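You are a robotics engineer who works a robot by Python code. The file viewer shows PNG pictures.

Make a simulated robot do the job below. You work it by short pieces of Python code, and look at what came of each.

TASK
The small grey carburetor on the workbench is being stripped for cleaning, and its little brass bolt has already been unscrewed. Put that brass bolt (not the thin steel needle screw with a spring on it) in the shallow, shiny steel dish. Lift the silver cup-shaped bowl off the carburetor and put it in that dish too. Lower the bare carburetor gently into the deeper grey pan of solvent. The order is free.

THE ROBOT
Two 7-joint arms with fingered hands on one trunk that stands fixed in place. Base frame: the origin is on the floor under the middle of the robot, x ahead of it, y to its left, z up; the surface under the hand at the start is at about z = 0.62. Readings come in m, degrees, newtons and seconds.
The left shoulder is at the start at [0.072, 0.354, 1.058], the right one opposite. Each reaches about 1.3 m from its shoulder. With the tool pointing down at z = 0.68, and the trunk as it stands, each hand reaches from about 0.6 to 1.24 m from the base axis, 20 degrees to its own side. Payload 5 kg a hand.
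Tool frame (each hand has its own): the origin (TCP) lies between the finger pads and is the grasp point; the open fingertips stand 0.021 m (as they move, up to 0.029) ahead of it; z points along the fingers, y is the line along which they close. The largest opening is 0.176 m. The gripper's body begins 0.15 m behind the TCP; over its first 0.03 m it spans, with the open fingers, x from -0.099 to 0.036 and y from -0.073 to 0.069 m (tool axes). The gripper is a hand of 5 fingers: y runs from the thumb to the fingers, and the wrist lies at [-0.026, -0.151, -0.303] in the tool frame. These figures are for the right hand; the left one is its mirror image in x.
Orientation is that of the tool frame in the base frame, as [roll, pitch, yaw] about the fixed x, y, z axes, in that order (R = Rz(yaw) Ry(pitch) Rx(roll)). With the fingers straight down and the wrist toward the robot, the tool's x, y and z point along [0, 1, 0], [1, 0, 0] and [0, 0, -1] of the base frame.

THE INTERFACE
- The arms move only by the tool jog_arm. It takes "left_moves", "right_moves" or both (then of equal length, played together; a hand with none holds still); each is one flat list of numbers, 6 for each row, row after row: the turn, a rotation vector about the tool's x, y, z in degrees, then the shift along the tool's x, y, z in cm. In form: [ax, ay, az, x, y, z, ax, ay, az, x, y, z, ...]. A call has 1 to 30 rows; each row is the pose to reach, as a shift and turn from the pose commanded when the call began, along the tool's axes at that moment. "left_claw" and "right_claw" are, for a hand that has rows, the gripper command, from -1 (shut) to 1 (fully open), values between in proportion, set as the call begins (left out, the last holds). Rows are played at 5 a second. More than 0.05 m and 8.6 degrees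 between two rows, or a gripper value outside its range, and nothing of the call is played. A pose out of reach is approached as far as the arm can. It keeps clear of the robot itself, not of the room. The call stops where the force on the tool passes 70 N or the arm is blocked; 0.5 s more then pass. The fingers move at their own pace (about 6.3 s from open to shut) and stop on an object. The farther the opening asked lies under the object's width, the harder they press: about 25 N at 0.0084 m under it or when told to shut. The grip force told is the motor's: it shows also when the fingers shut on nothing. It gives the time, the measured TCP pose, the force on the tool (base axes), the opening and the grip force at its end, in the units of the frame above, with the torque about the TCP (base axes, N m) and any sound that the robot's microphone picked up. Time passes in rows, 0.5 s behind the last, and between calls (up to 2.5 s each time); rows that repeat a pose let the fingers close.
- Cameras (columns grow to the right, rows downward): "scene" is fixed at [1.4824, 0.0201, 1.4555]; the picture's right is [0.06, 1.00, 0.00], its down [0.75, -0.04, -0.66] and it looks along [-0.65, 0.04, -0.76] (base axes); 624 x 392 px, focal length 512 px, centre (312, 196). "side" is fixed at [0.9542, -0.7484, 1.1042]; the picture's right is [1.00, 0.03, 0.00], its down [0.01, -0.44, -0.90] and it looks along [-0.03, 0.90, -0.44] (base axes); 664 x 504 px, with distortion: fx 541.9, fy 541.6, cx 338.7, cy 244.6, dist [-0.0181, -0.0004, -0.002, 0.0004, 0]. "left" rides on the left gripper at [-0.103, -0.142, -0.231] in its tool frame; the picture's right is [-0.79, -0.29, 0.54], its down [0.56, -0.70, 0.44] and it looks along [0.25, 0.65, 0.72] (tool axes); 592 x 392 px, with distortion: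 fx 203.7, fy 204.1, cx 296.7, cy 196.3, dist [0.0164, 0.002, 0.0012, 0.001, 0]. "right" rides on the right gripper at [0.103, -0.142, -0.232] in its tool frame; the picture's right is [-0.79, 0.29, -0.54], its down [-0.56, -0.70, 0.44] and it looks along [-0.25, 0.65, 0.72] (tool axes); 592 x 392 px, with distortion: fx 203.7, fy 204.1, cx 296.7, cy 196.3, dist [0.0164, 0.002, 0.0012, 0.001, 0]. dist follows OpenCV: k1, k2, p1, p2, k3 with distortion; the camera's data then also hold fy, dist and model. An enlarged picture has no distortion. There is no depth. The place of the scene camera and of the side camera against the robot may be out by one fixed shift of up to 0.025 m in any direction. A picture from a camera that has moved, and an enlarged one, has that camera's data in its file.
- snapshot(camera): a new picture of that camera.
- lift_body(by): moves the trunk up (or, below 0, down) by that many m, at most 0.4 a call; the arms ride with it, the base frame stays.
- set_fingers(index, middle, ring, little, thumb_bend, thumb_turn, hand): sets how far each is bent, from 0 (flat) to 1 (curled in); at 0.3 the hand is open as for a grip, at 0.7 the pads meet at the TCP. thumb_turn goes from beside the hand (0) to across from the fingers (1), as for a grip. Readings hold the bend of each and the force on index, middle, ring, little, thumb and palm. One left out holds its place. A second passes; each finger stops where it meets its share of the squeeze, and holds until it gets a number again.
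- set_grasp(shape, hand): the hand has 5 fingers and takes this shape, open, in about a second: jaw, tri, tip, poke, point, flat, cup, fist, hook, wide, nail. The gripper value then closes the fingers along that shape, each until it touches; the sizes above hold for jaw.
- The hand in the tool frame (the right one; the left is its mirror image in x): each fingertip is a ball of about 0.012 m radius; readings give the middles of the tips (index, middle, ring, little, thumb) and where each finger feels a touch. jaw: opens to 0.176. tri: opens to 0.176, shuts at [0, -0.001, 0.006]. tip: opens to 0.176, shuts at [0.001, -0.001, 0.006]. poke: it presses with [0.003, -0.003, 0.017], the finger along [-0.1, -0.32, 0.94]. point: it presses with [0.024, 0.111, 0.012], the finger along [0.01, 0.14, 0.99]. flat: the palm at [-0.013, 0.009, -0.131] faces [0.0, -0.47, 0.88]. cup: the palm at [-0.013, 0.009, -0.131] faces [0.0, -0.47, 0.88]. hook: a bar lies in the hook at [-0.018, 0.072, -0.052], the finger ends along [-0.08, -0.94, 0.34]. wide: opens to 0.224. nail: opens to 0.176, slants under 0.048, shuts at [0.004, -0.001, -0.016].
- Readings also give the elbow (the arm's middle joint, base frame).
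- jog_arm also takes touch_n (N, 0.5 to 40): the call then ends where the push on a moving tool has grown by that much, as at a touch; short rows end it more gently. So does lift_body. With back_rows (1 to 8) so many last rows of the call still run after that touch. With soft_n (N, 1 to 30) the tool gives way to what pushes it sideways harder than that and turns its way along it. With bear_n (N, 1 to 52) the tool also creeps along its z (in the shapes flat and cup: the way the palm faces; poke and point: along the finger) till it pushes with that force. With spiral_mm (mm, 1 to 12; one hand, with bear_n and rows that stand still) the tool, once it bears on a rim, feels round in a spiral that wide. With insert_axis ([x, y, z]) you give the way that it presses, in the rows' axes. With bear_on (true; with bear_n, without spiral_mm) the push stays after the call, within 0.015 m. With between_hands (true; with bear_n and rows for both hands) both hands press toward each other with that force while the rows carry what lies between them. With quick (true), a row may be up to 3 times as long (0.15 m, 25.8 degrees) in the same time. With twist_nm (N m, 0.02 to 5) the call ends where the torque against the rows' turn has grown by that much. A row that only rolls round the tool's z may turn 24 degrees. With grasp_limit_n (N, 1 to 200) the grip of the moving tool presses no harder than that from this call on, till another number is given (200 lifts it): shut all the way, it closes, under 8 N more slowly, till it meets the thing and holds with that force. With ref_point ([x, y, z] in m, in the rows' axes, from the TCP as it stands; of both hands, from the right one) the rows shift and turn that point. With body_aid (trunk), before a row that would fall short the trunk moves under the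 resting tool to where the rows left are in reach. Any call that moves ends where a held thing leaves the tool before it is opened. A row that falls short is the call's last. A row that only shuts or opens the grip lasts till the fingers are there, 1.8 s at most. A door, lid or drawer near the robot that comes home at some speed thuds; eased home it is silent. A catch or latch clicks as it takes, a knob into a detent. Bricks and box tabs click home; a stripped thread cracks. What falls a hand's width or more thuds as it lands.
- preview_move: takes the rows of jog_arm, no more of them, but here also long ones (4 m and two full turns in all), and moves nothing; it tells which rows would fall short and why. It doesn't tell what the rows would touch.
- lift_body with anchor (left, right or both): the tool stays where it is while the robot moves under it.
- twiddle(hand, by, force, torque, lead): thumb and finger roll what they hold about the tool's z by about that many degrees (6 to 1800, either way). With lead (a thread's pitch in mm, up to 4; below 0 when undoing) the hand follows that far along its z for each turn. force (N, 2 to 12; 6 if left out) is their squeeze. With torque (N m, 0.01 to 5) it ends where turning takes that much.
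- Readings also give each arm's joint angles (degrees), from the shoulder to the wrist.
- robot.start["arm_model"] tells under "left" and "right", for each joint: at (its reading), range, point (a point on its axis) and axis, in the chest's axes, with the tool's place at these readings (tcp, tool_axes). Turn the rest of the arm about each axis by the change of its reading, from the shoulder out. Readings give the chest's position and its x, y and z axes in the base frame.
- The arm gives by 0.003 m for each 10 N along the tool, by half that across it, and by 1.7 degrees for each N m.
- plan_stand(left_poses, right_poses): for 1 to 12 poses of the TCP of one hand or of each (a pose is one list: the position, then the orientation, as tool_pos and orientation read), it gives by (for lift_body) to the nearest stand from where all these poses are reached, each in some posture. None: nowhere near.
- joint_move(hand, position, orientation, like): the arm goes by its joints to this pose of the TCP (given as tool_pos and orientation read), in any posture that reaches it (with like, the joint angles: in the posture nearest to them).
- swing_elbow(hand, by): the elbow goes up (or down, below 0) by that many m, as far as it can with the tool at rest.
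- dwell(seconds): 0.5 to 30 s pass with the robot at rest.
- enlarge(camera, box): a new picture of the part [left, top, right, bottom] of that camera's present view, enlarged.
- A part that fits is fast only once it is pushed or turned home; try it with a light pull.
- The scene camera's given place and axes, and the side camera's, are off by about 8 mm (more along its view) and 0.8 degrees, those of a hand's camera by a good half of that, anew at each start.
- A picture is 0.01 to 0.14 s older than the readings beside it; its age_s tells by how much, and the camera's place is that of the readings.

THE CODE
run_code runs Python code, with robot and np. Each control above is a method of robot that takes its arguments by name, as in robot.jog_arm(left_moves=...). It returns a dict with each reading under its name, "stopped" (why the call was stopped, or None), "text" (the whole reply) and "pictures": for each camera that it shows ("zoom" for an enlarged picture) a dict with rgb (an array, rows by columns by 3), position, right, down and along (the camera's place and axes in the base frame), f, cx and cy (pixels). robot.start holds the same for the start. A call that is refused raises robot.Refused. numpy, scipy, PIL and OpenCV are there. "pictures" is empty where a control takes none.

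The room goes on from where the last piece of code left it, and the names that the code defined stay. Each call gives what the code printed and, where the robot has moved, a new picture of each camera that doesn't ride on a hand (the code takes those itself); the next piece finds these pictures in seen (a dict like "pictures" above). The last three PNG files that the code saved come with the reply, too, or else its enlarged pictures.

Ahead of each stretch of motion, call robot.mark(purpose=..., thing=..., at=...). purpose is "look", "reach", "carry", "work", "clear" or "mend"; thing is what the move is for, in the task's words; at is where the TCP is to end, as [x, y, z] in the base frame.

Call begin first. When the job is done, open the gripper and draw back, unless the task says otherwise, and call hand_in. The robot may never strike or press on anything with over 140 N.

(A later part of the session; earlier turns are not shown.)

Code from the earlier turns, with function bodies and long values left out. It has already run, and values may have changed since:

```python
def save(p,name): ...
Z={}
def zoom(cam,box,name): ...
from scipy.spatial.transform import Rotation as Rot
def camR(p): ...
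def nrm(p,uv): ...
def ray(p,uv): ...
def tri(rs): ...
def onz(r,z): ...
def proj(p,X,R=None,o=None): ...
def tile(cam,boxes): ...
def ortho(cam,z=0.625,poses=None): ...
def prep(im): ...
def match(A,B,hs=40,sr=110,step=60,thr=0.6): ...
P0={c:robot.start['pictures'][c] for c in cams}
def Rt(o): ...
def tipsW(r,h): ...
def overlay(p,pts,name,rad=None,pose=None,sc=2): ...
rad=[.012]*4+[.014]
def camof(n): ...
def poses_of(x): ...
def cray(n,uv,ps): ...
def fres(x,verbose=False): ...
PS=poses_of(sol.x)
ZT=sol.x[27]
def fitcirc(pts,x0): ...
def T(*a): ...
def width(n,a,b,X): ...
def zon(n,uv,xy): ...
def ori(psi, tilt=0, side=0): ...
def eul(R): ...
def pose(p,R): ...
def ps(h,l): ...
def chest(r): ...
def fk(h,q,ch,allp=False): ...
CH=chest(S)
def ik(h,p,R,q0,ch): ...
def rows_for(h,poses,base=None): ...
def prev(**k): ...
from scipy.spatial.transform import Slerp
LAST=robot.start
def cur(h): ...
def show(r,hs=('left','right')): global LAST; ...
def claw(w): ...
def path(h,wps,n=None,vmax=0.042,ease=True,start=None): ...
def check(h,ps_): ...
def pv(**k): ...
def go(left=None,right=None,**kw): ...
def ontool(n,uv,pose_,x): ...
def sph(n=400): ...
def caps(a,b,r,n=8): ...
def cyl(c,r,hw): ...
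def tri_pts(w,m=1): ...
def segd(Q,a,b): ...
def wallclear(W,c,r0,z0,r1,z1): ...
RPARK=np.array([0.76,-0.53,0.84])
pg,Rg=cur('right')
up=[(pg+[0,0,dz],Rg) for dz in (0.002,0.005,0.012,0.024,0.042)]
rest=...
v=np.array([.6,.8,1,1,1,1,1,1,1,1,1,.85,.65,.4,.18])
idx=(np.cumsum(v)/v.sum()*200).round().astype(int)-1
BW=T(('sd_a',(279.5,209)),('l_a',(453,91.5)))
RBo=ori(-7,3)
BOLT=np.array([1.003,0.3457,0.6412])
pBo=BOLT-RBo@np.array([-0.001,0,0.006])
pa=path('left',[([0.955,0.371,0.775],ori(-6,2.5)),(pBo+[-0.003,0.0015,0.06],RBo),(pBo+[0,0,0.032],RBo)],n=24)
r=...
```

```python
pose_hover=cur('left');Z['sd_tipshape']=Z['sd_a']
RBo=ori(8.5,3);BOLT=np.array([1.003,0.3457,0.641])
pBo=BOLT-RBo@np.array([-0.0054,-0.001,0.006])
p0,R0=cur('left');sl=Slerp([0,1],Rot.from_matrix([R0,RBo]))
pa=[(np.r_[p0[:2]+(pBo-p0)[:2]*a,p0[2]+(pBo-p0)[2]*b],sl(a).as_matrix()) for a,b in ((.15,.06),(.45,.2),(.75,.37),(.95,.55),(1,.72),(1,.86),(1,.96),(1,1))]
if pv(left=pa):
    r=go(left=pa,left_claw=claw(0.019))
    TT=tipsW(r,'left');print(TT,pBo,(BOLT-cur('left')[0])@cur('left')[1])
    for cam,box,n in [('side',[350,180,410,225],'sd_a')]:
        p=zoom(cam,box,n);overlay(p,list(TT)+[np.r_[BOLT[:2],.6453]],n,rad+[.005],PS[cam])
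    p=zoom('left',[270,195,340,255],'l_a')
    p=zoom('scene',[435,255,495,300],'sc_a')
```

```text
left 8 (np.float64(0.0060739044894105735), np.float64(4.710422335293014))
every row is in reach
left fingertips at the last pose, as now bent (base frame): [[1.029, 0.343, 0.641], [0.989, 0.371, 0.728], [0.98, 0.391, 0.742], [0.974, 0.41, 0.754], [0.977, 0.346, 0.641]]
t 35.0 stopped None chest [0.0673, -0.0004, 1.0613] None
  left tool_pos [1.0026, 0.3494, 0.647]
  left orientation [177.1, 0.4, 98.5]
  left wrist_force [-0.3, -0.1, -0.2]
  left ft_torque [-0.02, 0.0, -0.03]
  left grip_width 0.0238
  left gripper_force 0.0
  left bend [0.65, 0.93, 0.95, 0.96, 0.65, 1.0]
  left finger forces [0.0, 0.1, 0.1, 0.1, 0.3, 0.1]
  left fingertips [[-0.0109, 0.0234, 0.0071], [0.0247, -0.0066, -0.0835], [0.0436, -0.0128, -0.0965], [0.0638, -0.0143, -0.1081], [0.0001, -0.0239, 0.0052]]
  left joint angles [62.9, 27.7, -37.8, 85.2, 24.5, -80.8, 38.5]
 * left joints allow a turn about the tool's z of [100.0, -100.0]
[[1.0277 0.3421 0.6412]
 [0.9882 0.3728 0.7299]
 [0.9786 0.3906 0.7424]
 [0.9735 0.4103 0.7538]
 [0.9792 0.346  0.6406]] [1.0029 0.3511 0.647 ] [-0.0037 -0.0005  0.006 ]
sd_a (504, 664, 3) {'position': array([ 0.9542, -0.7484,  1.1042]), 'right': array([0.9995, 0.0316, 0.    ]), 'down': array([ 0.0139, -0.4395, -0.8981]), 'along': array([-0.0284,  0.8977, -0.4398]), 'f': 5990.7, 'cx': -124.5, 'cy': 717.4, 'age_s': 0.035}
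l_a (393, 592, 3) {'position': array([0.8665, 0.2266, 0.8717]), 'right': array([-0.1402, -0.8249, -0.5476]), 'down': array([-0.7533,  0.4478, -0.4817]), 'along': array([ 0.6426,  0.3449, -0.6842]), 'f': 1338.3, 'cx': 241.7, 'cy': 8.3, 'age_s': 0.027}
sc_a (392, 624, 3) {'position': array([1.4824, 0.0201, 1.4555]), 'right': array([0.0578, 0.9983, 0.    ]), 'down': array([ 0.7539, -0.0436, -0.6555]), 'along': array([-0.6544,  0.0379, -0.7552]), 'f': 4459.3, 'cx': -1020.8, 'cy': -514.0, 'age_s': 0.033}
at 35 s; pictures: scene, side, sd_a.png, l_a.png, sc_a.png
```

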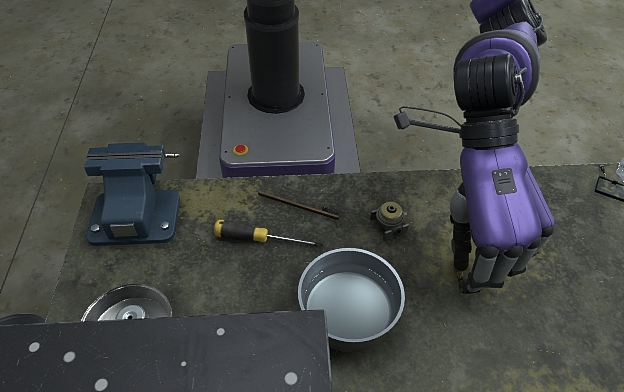

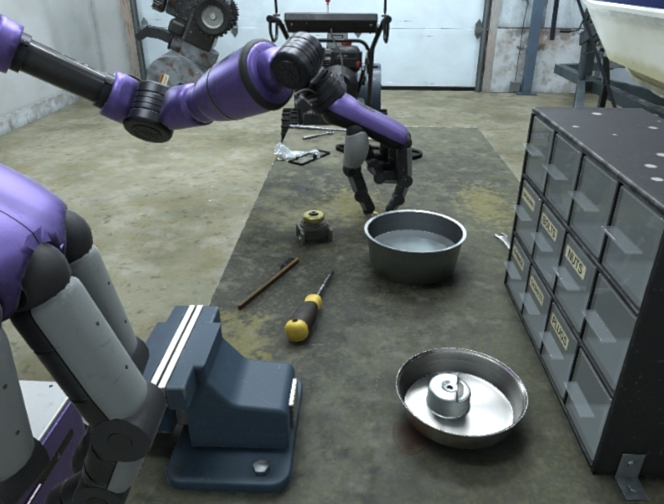

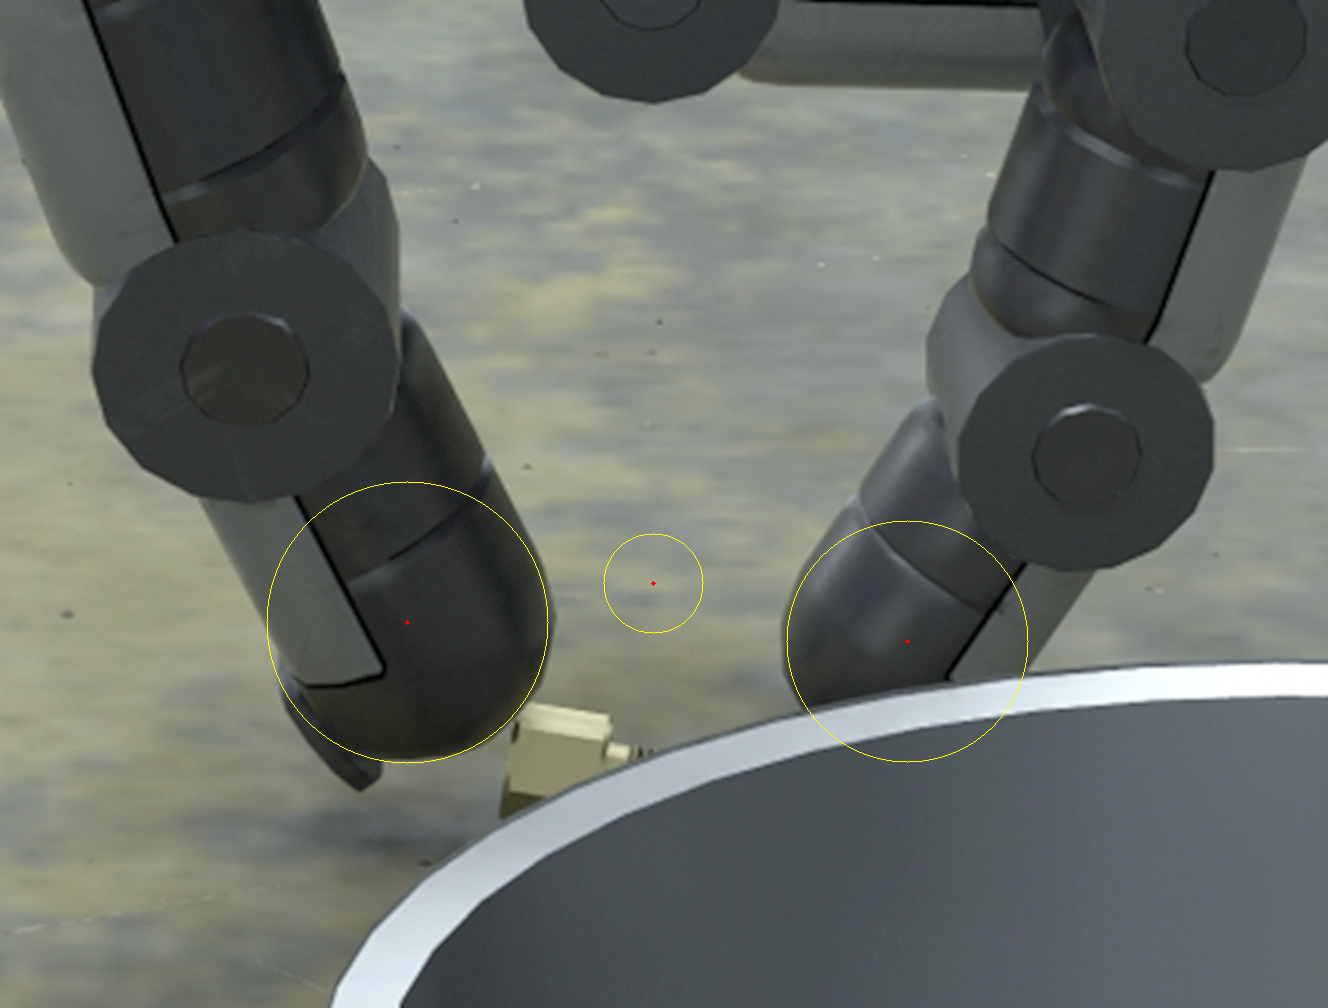

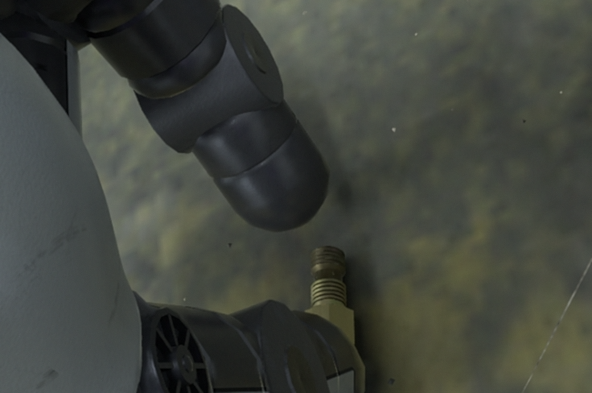

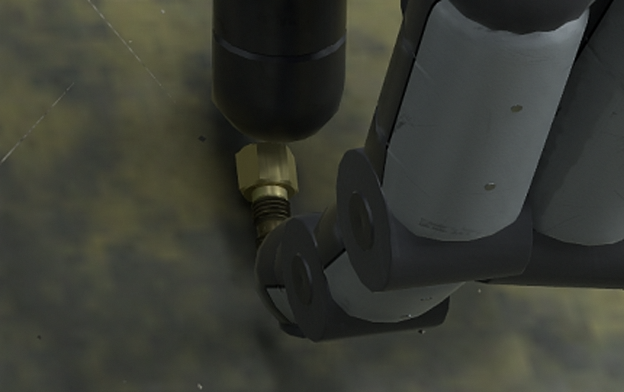

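```python
# corrected hand-camera mount from the fit
def handpose(p,h):
    R0=camR(P0[h]);dR=R0.T@PS[h][0];dt=R0.T@(PS[h][1]-P0[h]['position'])
    R=camR(p);return R@dR,p['position']+R@dt
def hray(n,uv):
    R,o=handpose(Z[n],camof(n));d=R@nrm(Z[n],uv);return o,d/np.linalg.norm(d)
print('tail (left cam)',onz(hray('l_a',(329,256)),ZT+.004))
print('head/shank (scene)',onz(cray('sc_a',(269,192),PS),ZT+.005),'head top',onz(cray('sc_a',(264,160),PS),ZT+.005),'shank',onz(cray('sc_a',(273,225),PS),ZT+.005))
zoom('scene',[450,266,474,288],'sc_b')
zoom('left',[290,222,325,255],'l_b')
zoom('side',[365,200,395,222],'sd_b')
for psi in (-60,-70,-80,-90,-100):
    R=ori(psi)
    r=robot.preview_move(left_moves=rows_for('left',[([1.0,.347,.68],ori(0)),([1.0,.347,.68],R),([1.0,.347,.622],R)],cur('left')))
    print(psi,r['text'].split('\n')[0],ik('left',np.array([1.0,.347,.622]),R,np.array(LAST['left_joint angles']),CH))
```

```text
tail (left cam) [1.0135 0.3403 0.6241]
head/shank (scene) [0.9985 0.3442 0.6251] head top [0.9906 0.345  0.6251] shank [1.0065 0.343  0.6251]
sc_b (392, 624, 3) {'position': array([1.4824, 0.0201, 1.4555]), 'right': array([0.0578, 0.9983, 0.    ]), 'down': array([ 0.7539, -0.0436, -0.6555]), 'along': array([-0.6544,  0.0379, -0.7552]), 'f': 8190.6, 'cx': -2088.0, 'cy': -1100.0, 'age_s': 0.033}
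l_b (393, 592, 3) {'position': array([0.8665, 0.2266, 0.8717]), 'right': array([-0.1402, -0.8249, -0.5476]), 'down': array([-0.7533,  0.4478, -0.4817]), 'along': array([ 0.6426,  0.3449, -0.6842]), 'f': 2432.9, 'cx': 167.3, 'cy': -305.9, 'age_s': 0.027}
sd_b (504, 664, 3) {'position': array([ 0.9542, -0.7484,  1.1042]), 'right': array([0.9995, 0.0316, 0.    ]), 'down': array([ 0.0139, -0.4395, -0.8981]), 'along': array([-0.0284,  0.8977, -0.4398]), 'f': 8237.2, 'cx': -295.7, 'cy': 762.9, 'age_s': 0.035}
-60 every row is in reach (array([ 70.6093,  20.6456, -25.2348,  51.7398,  62.7596, -81.7466, -52.7716]), np.float64(0.0004386599877168089))
-70 every row is in reach (array([ 74.6443,  17.6968, -23.1046,  42.1804,  63.1831, -86.2839, -66.2569]), np.float64(0.0006091192963382157))
-80 every row is in reach (array([ 80.7212,  14.0116, -20.6904,  28.5173,  61.0544, -90.046 , -81.0079]), np.float64(0.001157673710712348))
-90 left hand would fall short: row 3 (row 3: the arm is stretched; short by 0.048 m and 1.0 degrees; the last pose is in reach with the trunk moved by -0.05 m; with body_aid the robot looks for a place from which the rows are in reach) (array([ 91.0747,  11.6625, -48.5197,   8.7729,  86.5543, -87.9993, -97.2187]), np.float64(7.37209016268095))
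-100 left hand would fall short: row 2, 3 (row 2: the arm is stretched; short by 0.001 m and 11.0 degrees; the last pose is in reach with the trunk moved by -0.1 m; with body_aid the robot looks for a place from which the rows are in reach) (array([  92.5783,   11.8297,  -68.1337,    8.7731,  104.509 ,  -89.9075, -105.2576]), np.float64(23.074020390626174))
at 35 s; pictures: scene, side, sc_b.png, l_b.png, sd_b.png
```

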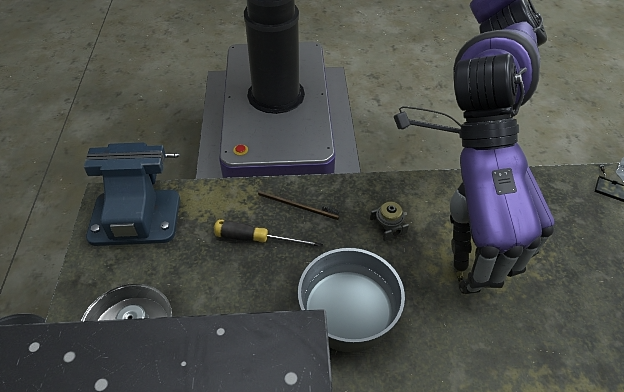

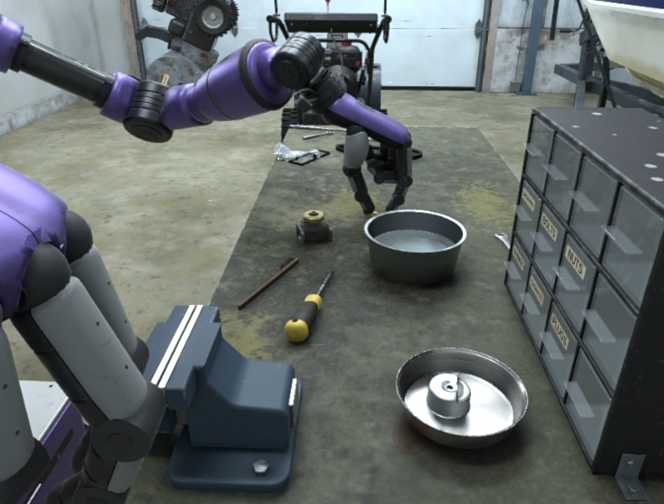

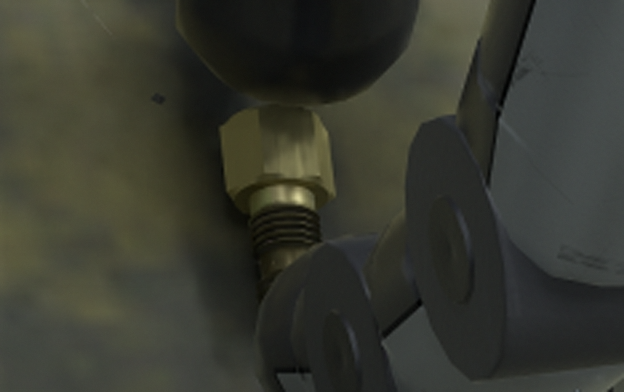

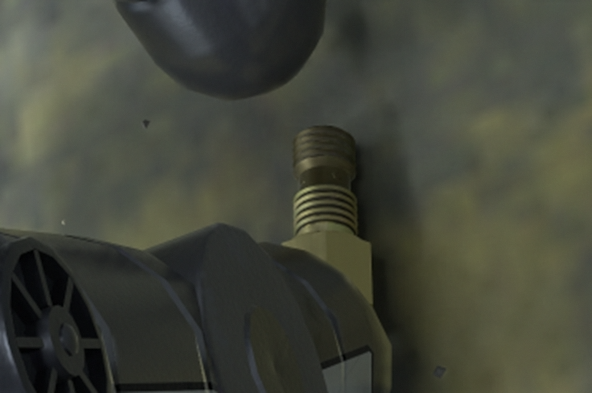

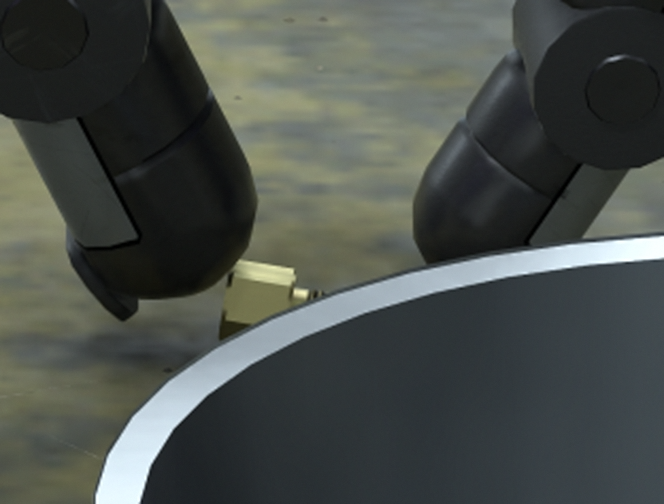

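```python
for psi in (70,80,88,96,102):
    R=ori(psi)
    r=robot.preview_move(left_moves=rows_for('left',[([1.0,.347,.68],ori(8)),([.995,.345,.66],R),([.995,.345,.615],R)],cur('left')))
    print(psi,r['text'].split('\n')[0],ik('left',np.array([.995,.345,.62]),R,np.array(LAST['left_joint angles']),CH))
Z['sd_t']=Z['sd_tipshape']
for lab,uv,x in [('iDIP',(932/2,432/2),-.027),('iPIP',(1040/2,139/2),-.028),('tIP',(310/2,313/2),-.018),('inail',(843/2,667/2),-.013),('tnail',(423/2,628/2),-.003)]:
    print(lab,ontool('sd_t',uv,pose_hover,x))
```

```text
70 every row is in reach (array([  70.9025,    9.224 ,  -39.909 ,   59.7713,    0.9408, -107.6768,   87.5329]), np.float64(0.00016372189100750603))
80 every row is in reach (array([  73.7711,    6.2489,  -39.8245,   52.1985,    0.3983, -110.2055,   95.3964]), np.float64(0.00020892839432996778))
88 every row is in reach (array([  76.6278,    3.7908,  -39.8963,   44.8354,    0.9571, -111.3603,  101.92  ]), np.float64(0.0002701919127196329))
96 every row is in reach (array([  80.3172,    1.0747,  -40.4435,   35.5439,    2.762 , -111.2802,  108.6651]), np.float64(0.0003982599751245361))
102 every row is in reach (array([  84.2546,   -1.6091,  -41.783 ,   25.6987,    5.552 , -109.5301,  113.7639]), np.float64(0.0007004690208654116))
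iDIP [-0.027   0.0389 -0.0166]
iPIP [-0.028   0.0529 -0.0575]
tIP [-0.018  -0.0449 -0.0291]
inail [-0.013   0.026   0.0227]
tnail [-0.003  -0.0327  0.022 ]
at 35 s; pictures: scene, side
```

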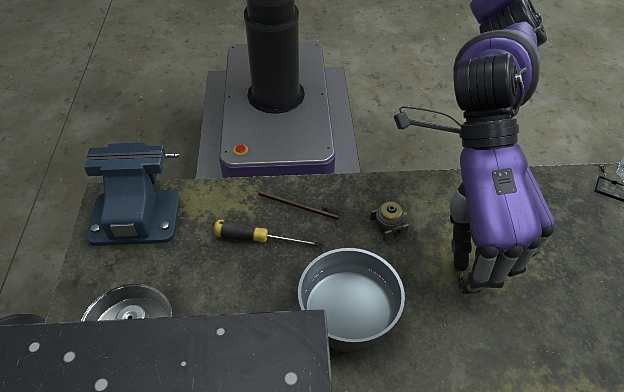

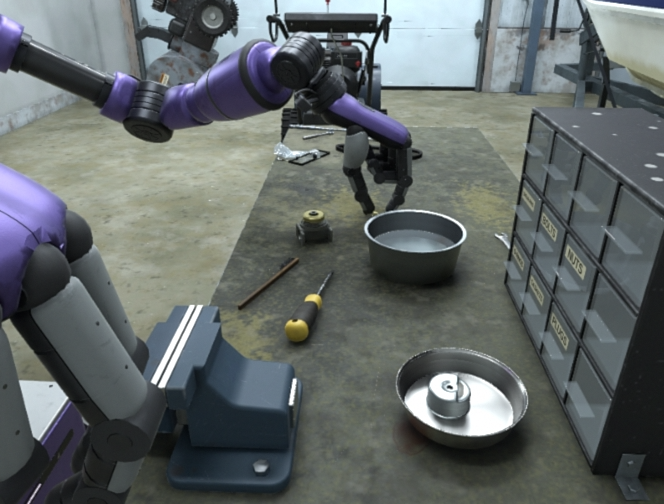

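```python
robot.mark(purpose='mend',thing='little brass bolt',at=[0.994,0.345,0.624])
p0,R0=cur('left')
r=go(left=[(p0+[-0.001,0,dz],R0) for dz in (0.005,0.016,0.028,0.034)])
r=robot.set_grasp(shape='nail',hand='left');show(r,['left'])
zoom('scene',[450,266,474,288],'sc_b')
zoom('left',[300,222,345,262],'l_b')
zoom('side',[365,200,395,222],'sd_b')
```

```text
t 36.3 stopped None chest [0.0671, -0.0003, 1.0614] None
  left tool_pos [1.0016, 0.3496, 0.6798]
  left orientation [177.1, 0.4, 98.5]
  left wrist_force [-1.4, 0.7, -0.1]
  left ft_torque [-0.01, 0.0, -0.02]
  left grip_width 0.0227
  left gripper_force 0.0
  left bend [0.65, 0.93, 0.95, 0.96, 0.66, 1.0]
  left finger forces [0.0, 0.0, 0.1, 0.0, 0.0, 0.0]
  left fingertips [[-0.0109, 0.0234, 0.0071], [0.0247, -0.0066, -0.0835], [0.0436, -0.0128, -0.0965], [0.0638, -0.0143, -0.1081], [0.0001, -0.0239, 0.0052]]
  left joint angles [64.7, 27.6, -37.1, 86.2, 25.3, -83.5, 38.0]
 * left joints allow a turn about the tool's z of [100.0, -100.0]
t 37.2 stopped None chest [0.0671, -0.0004, 1.0614] None
  left tool_pos [1.0016, 0.3497, 0.6801]
  left orientation [177.1, 0.4, 98.5]
  left wrist_force [-0.2, -0.1, 0.6]
  left ft_torque [-0.02, 0.01, 0.01]
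  left grip_width 0.1589
  left gripper_force 0.1
  left bend [0.31, 0.93, 0.95, 0.96, 0.33, 0.98]
  left finger forces [0.0, 0.1, 0.0, 0.0, 0.1, 0.1]
  left fingertips [[-0.0078, 0.0991, 0.0052], [0.0242, -0.0066, -0.0819], [0.0452, -0.012, -0.0961], [0.0638, -0.0143, -0.1081], [0.0004, -0.1, 0.0042]]
  left joint angles [64.7, 27.6, -37.1, 86.2, 25.3, -83.5, 38.0]
sc_b (392, 624, 3) {'position': array([1.4824, 0.0201, 1.4555]), 'right': array([0.0578, 0.9983, 0.    ]), 'down': array([ 0.7539, -0.0436, -0.6555]), 'along': array([-0.6544,  0.0379, -0.7552]), 'f': 8190.6, 'cx': -2088.0, 'cy': -1100.0, 'age_s': 0.033}
l_b (393, 592, 3) {'position': array([0.8658, 0.2264, 0.9032]), 'right': array([-0.1387, -0.8242, -0.549 ]), 'down': array([-0.7532,  0.4477, -0.4819]), 'along': array([ 0.6429,  0.3467, -0.6829]), 'f': 2008.8, 'cx': 42.2, 'cy': -252.6, 'age_s': 0.034}
sd_b (504, 664, 3) {'position': array([ 0.9542, -0.7484,  1.1042]), 'right': array([0.9995, 0.0316, 0.    ]), 'down': array([ 0.0139, -0.4395, -0.8981]), 'along': array([-0.0284,  0.8977, -0.4398]), 'f': 8237.2, 'cx': -295.7, 'cy': 762.9, 'age_s': 0.03}
at 38 s; pictures: scene, side, sc_b.png, l_b.png, sd_b.png
```

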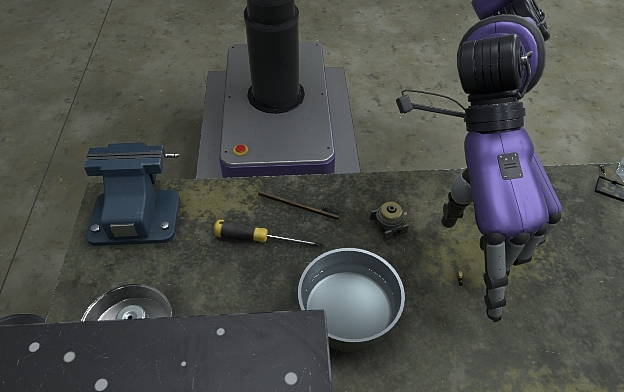

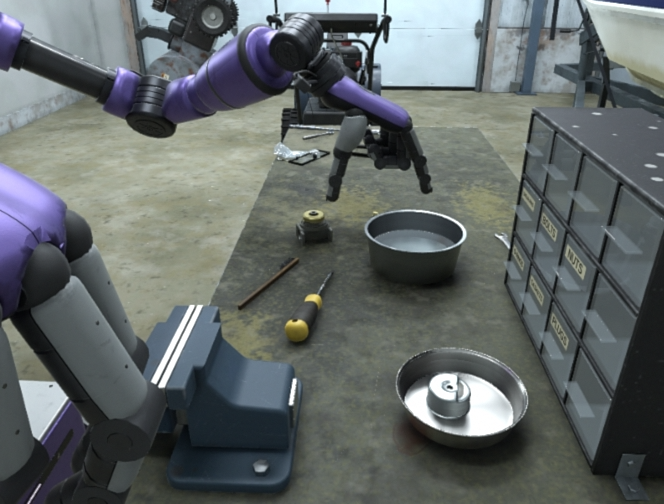

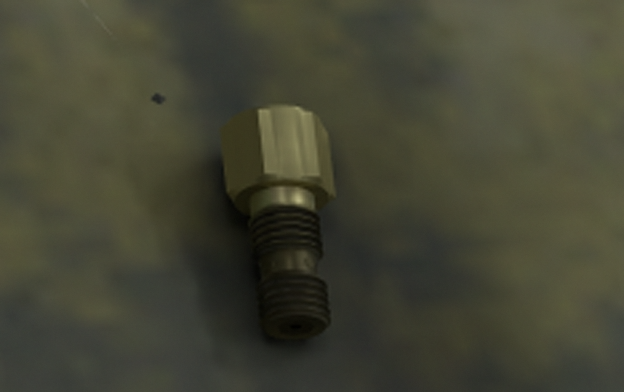

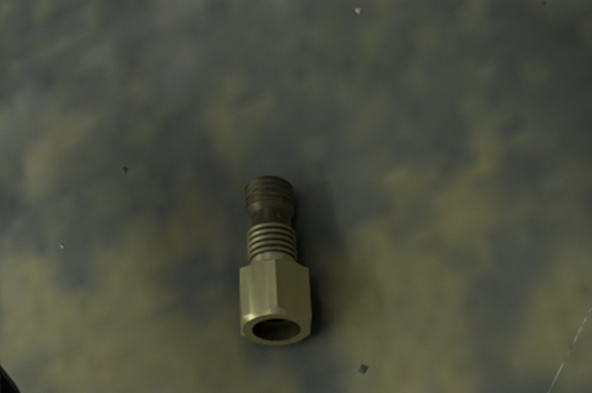

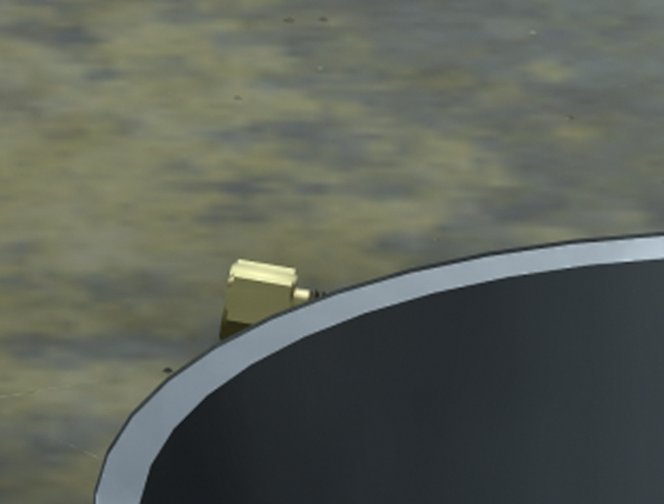

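```python
ta=onz(cray('sc_b',(297,326),PS),ZT+.004);hj=onz(cray('sc_b',(282,198),PS),ZT+.0053);he=onz(cray('sc_b',(274,127),PS),ZT+.006)
tl=onz(hray('l_b',(269,190)),ZT+.004);hl=onz(hray('l_b',(277,329)),ZT+.006)
print(ta,hj,he,np.degrees(np.arctan2(*(ta-he)[1::-1])));print(tl,hl,np.degrees(np.arctan2(*(tl-hl)[1::-1])))
print('speck check',onz(cray('sc_b',(158,99),PS),ZT),onz(hray('l_b',(363,369)),ZT),onz(cray('sd_b',(168,370),PS),ZT))
print('head end',T(('sc_b',(274,127)),('sd_b',(228,299))))
RN=ori(88,0)
BG=he+(ta-he)*0.36
pN=np.r_[BG[:2],0.66]-RN@np.array([-0.005,-0.001,0])
pa=path('left',[(np.r_[pN[:2],0.675],ori(70,0.7)),(pN,RN)],n=23)
if pv(left=pa):
    r=go(left=pa,left_claw=claw(0.024))
    TT=tipsW(r,'left');print(TT)
    for cam,box,n in [('side',[340,170,420,235],'sd_a'),('scene',[425,240,510,300],'sc_a')]:
        p=zoom(cam,box,n);overlay(p,list(TT)+[BG],n,rad+[.005],PS[cam])
    p=zoom('left',[255,185,355,265],'l_a');overlay(p,list(TT)+[BG],'l_a',rad+[.005],handpose(p,'left'))
```

```text
[1.015  0.3422 0.6241] [0.9989 0.3441 0.6254] [0.9898 0.3453 0.6261] -7.032235818050907
[1.0129 0.3408 0.6241] [0.989  0.3439 0.6261] -7.318234529859359
speck check [0.9816 0.3348 0.6201] [0.9806 0.3338 0.6201] [0.9815 0.3341 0.6201]
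head end (array([0.99  , 0.3451, 0.6265]), [0.0, 0.0])
left 23 (np.float64(0.003504232821611053), np.float64(4.335260166117612))
every row is in reach
left fingertips at the last pose, as now bent (base frame): [[0.999, 0.445, 0.656], [0.97, 0.339, 0.744], [0.949, 0.335, 0.757], [0.93, 0.332, 0.769], [0.991, 0.243, 0.658]]
t 45.0 stopped None chest [0.0679, 0.0002, 1.062] None
  left tool_pos [0.9953, 0.3453, 0.6601]
  left orientation [-180.0, 0.2, 178.0]
  left wrist_force [-0.3, -0.4, 0.1]
  left ft_torque [0.01, 0.05, -0.01]
  left grip_width 0.0262
  left gripper_force 1.7
  left bend [0.71, 0.94, 0.95, 0.97, 0.38, 1.0]
  left finger forces [0.0, 0.0, 0.0, 0.0, 0.1, 0.1]
  left fingertips [[-0.0086, 0.0281, -0.0134], [0.0238, -0.0082, -0.086], [0.0451, -0.0118, -0.0987], [0.0648, -0.0148, -0.1094], [-0.0027, -0.0242, -0.0171]]
  left joint angles [75.8, 3.9, -34.4, 52.2, -4.9, -117.1, 98.0]
 * left joints allow a turn about the tool's z of [170.0, -20.0]
[[1.0048 0.3731 0.6735]
 [0.9709 0.3379 0.746 ]
 [0.9495 0.3351 0.7586]
 [0.9296 0.3328 0.7693]
 [0.9971 0.321  0.6772]]
sd_a (504, 664, 3) {'position': array([ 0.9542, -0.7484,  1.1042]), 'right': array([0.9995, 0.0316, 0.    ]), 'down': array([ 0.0139, -0.4395, -0.8981]), 'along': array([-0.0284,  0.8977, -0.4398]), 'f': 4203.7, 'cx': 11.6, 'cy': 578.6, 'age_s': 0.045}
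sc_a (392, 624, 3) {'position': array([1.4824, 0.0201, 1.4555]), 'right': array([0.0578, 0.9983, 0.    ]), 'down': array([ 0.7539, -0.0436, -0.6555]), 'along': array([-0.6544,  0.0379, -0.7552]), 'f': 3344.5, 'cx': -703.9, 'cy': -287.5, 'age_s': 0.044}
l_a (393, 592, 3) {'position': array([1.0926, 0.2002, 0.8919]), 'right': array([ 0.7817, -0.3165, -0.5374]), 'down': array([-0.5814, -0.6817, -0.4442]), 'along': array([-0.2257,  0.6596, -0.7169]), 'f': 1003.3, 'cx': 255.4, 'cy': 55.7, 'age_s': 0.037}
at 45 s; pictures: scene, side, sd_a.png, sc_a.png, l_a.png
```

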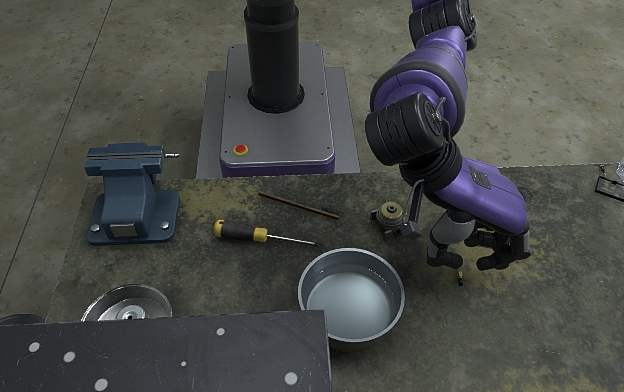

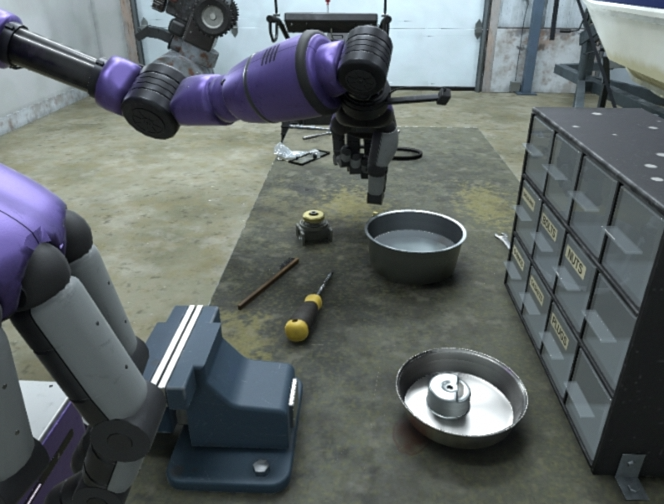

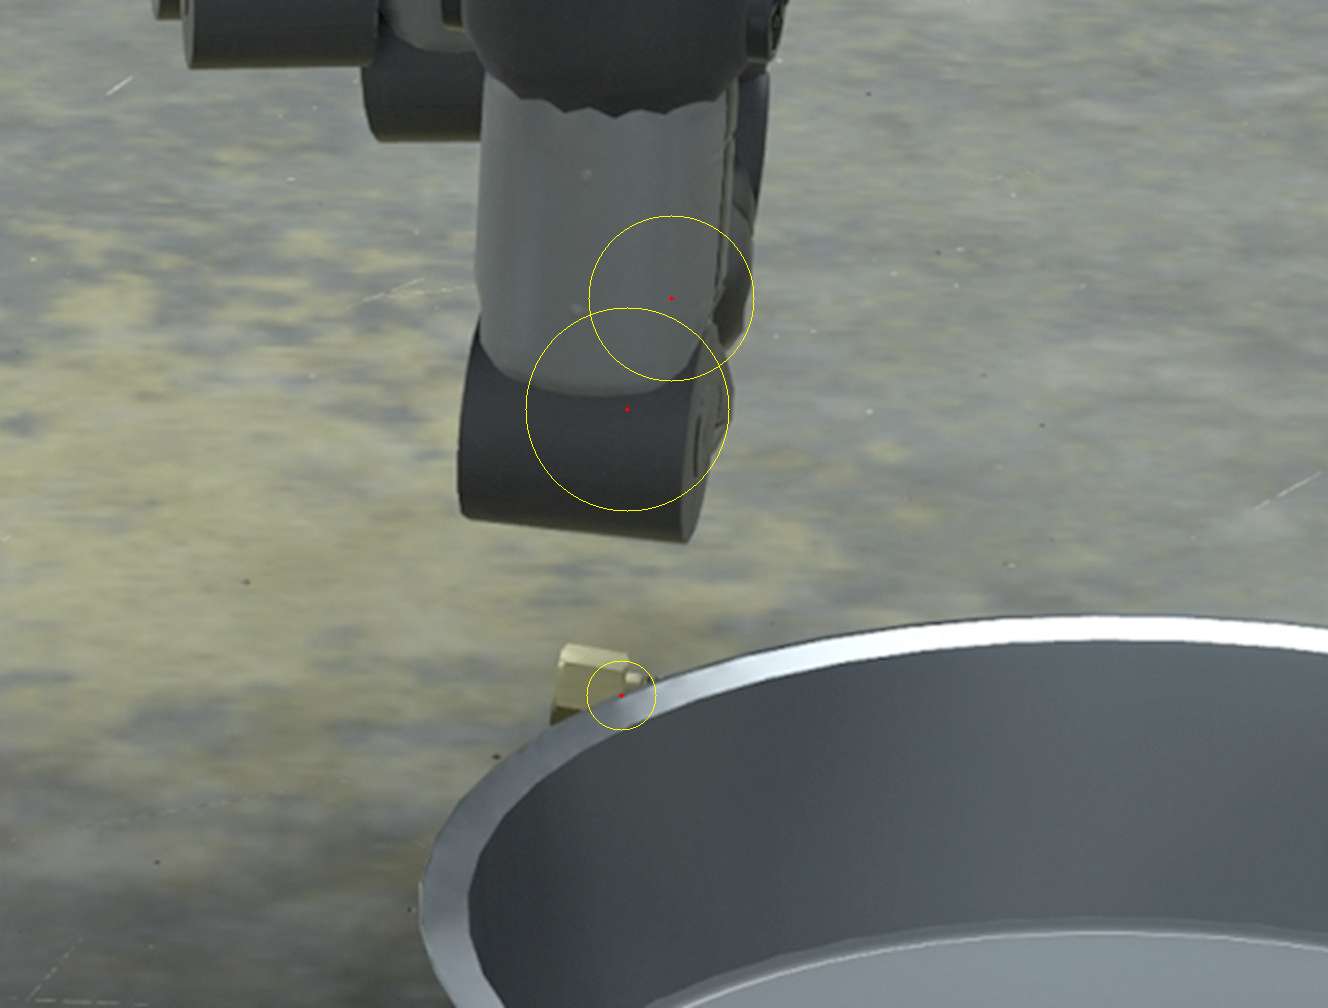

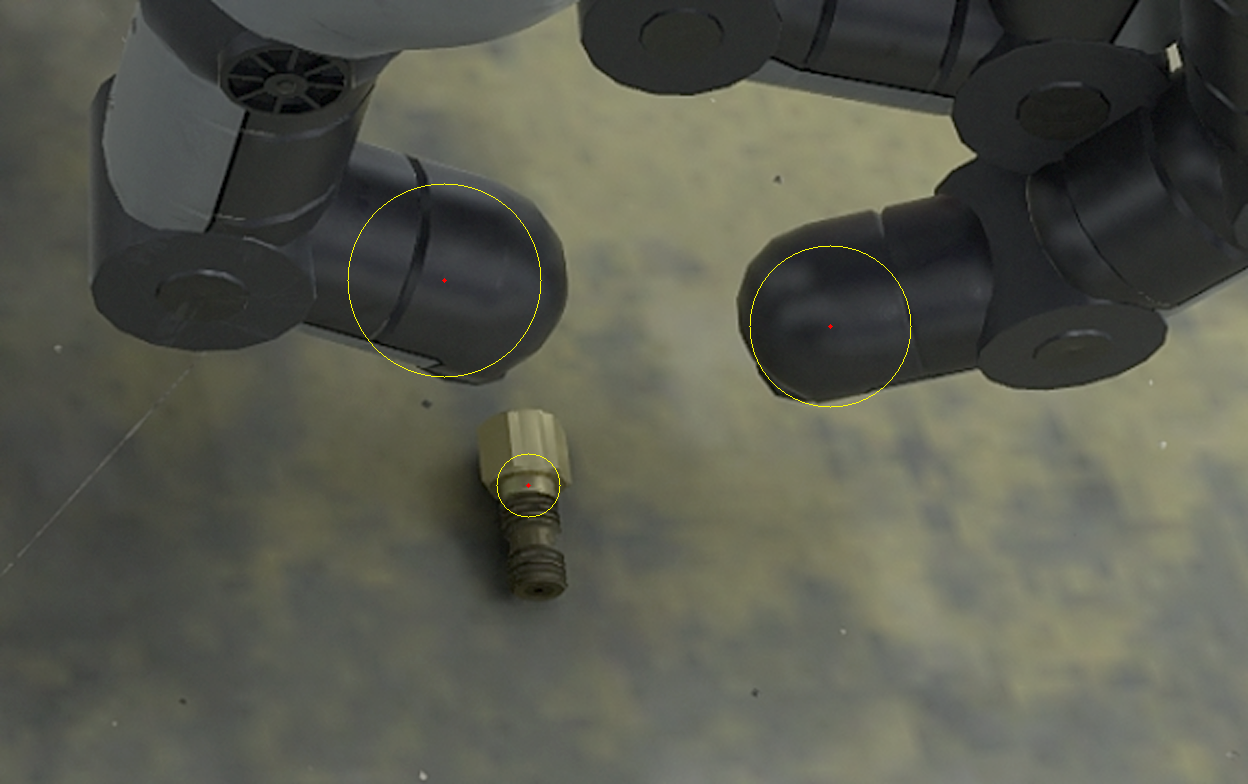

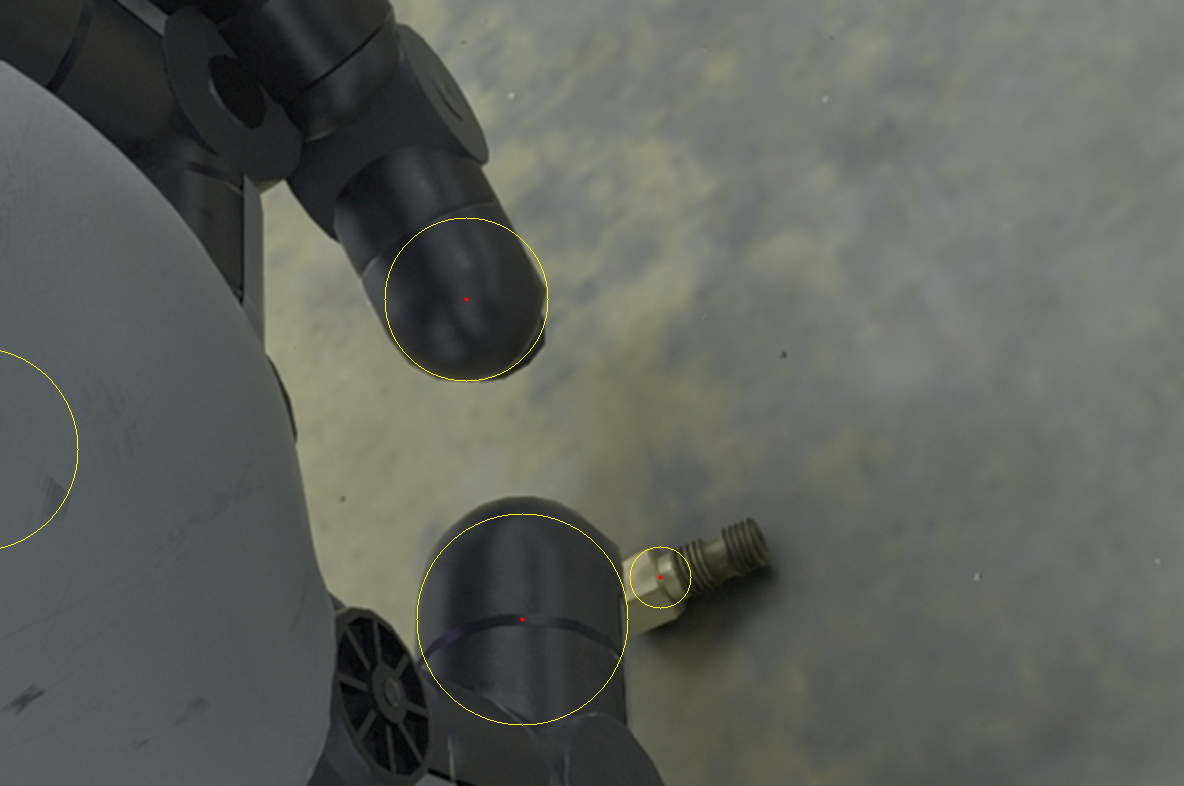

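```python
BG=np.array([0.9961,0.3440,0.626])
pN=np.r_[BG[:2],0.6255]-RN@np.array([-0.0052,0.003,0])
p0,R0=cur('left')
pa=[(np.r_[p0[:2]+(pN-p0)[:2]*a,p0[2]+(pN-p0)[2]*b],RN) for a,b in ((.25,.1),(.65,.3),(.92,.52),(1,.72),(1,.87),(1,.96),(1,1))]
if pv(left=pa):
    r=go(left=pa,touch_n=3)
    TT=tipsW(r,'left');print(TT,pN,(BG-cur('left')[0])@cur('left')[1])
    p=zoom('scene',[430,250,500,294],'sc_a');overlay(p,list(TT)+[BG],'sc_a',rad+[.005],PS['scene'])
    p=zoom('left',[265,195,345,255],'l_a');overlay(p,list(TT)+[BG],'l_a',rad+[.005],handpose(p,'left'))
```

```text
left 7 (np.float64(0.00778814630303619), np.float64(0.19999999999999998))
every row is in reach
left fingertips at the last pose, as now bent (base frame): [[0.999, 0.369, 0.64], [0.966, 0.334, 0.712], [0.945, 0.331, 0.724], [0.926, 0.328, 0.735], [0.992, 0.317, 0.643]]
t 47.1 stopped None chest [0.068, 0.0001, 1.062] None
  left tool_pos [0.991, 0.3421, 0.6252]
  left orientation [-180.0, -0.1, 178.0]
  left wrist_force [0.0, -0.9, -0.5]
  left ft_torque [0.04, 0.0, 0.0]
  left grip_width 0.0255
  left gripper_force 0.0
  left bend [0.71, 0.94, 0.95, 0.96, 0.37, 1.0]
  left finger forces [0.1, 0.0, 0.0, 0.1, 0.1, 0.0]
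  left fingertips [[-0.0091, 0.0261, -0.013], [0.0248, -0.0094, -0.0846], [0.0439, -0.0128, -0.0973], [0.064, -0.0152, -0.108], [-0.0028, -0.0253, -0.0174]]
  left joint angles [73.8, 3.4, -34.3, 51.4, -5.5, -115.2, 99.2]
 * left joints allow a turn about the tool's z of [170.0, -10.0]
[[1.001  0.3679 0.6382]
 [0.966  0.3336 0.7098]
 [0.9468 0.3308 0.7226]
 [0.9267 0.3291 0.7333]
 [0.9929 0.3167 0.6426]] [0.9908 0.3412 0.6255] [-0.005   0.0021 -0.0008]
sc_a (392, 624, 3) {'position': array([1.4824, 0.0201, 1.4555]), 'right': array([0.0578, 0.9983, 0.    ]), 'down': array([ 0.7539, -0.0436, -0.6555]), 'along': array([-0.6544,  0.0379, -0.7552]), 'f': 4560.7, 'cx': -1051.1, 'cy': -481.1, 'age_s': 0.027}
l_a (393, 592, 3) {'position': array([1.0904, 0.195 , 0.8553]), 'right': array([ 0.7786, -0.3149, -0.5427]), 'down': array([-0.5832, -0.6824, -0.4407]), 'along': array([-0.2316,  0.6596, -0.715 ]), 'f': 1338.3, 'cx': 241.4, 'cy': 8.3, 'age_s': 0.02}
at 47 s; pictures: scene, side, sc_a.png, l_a.png
```

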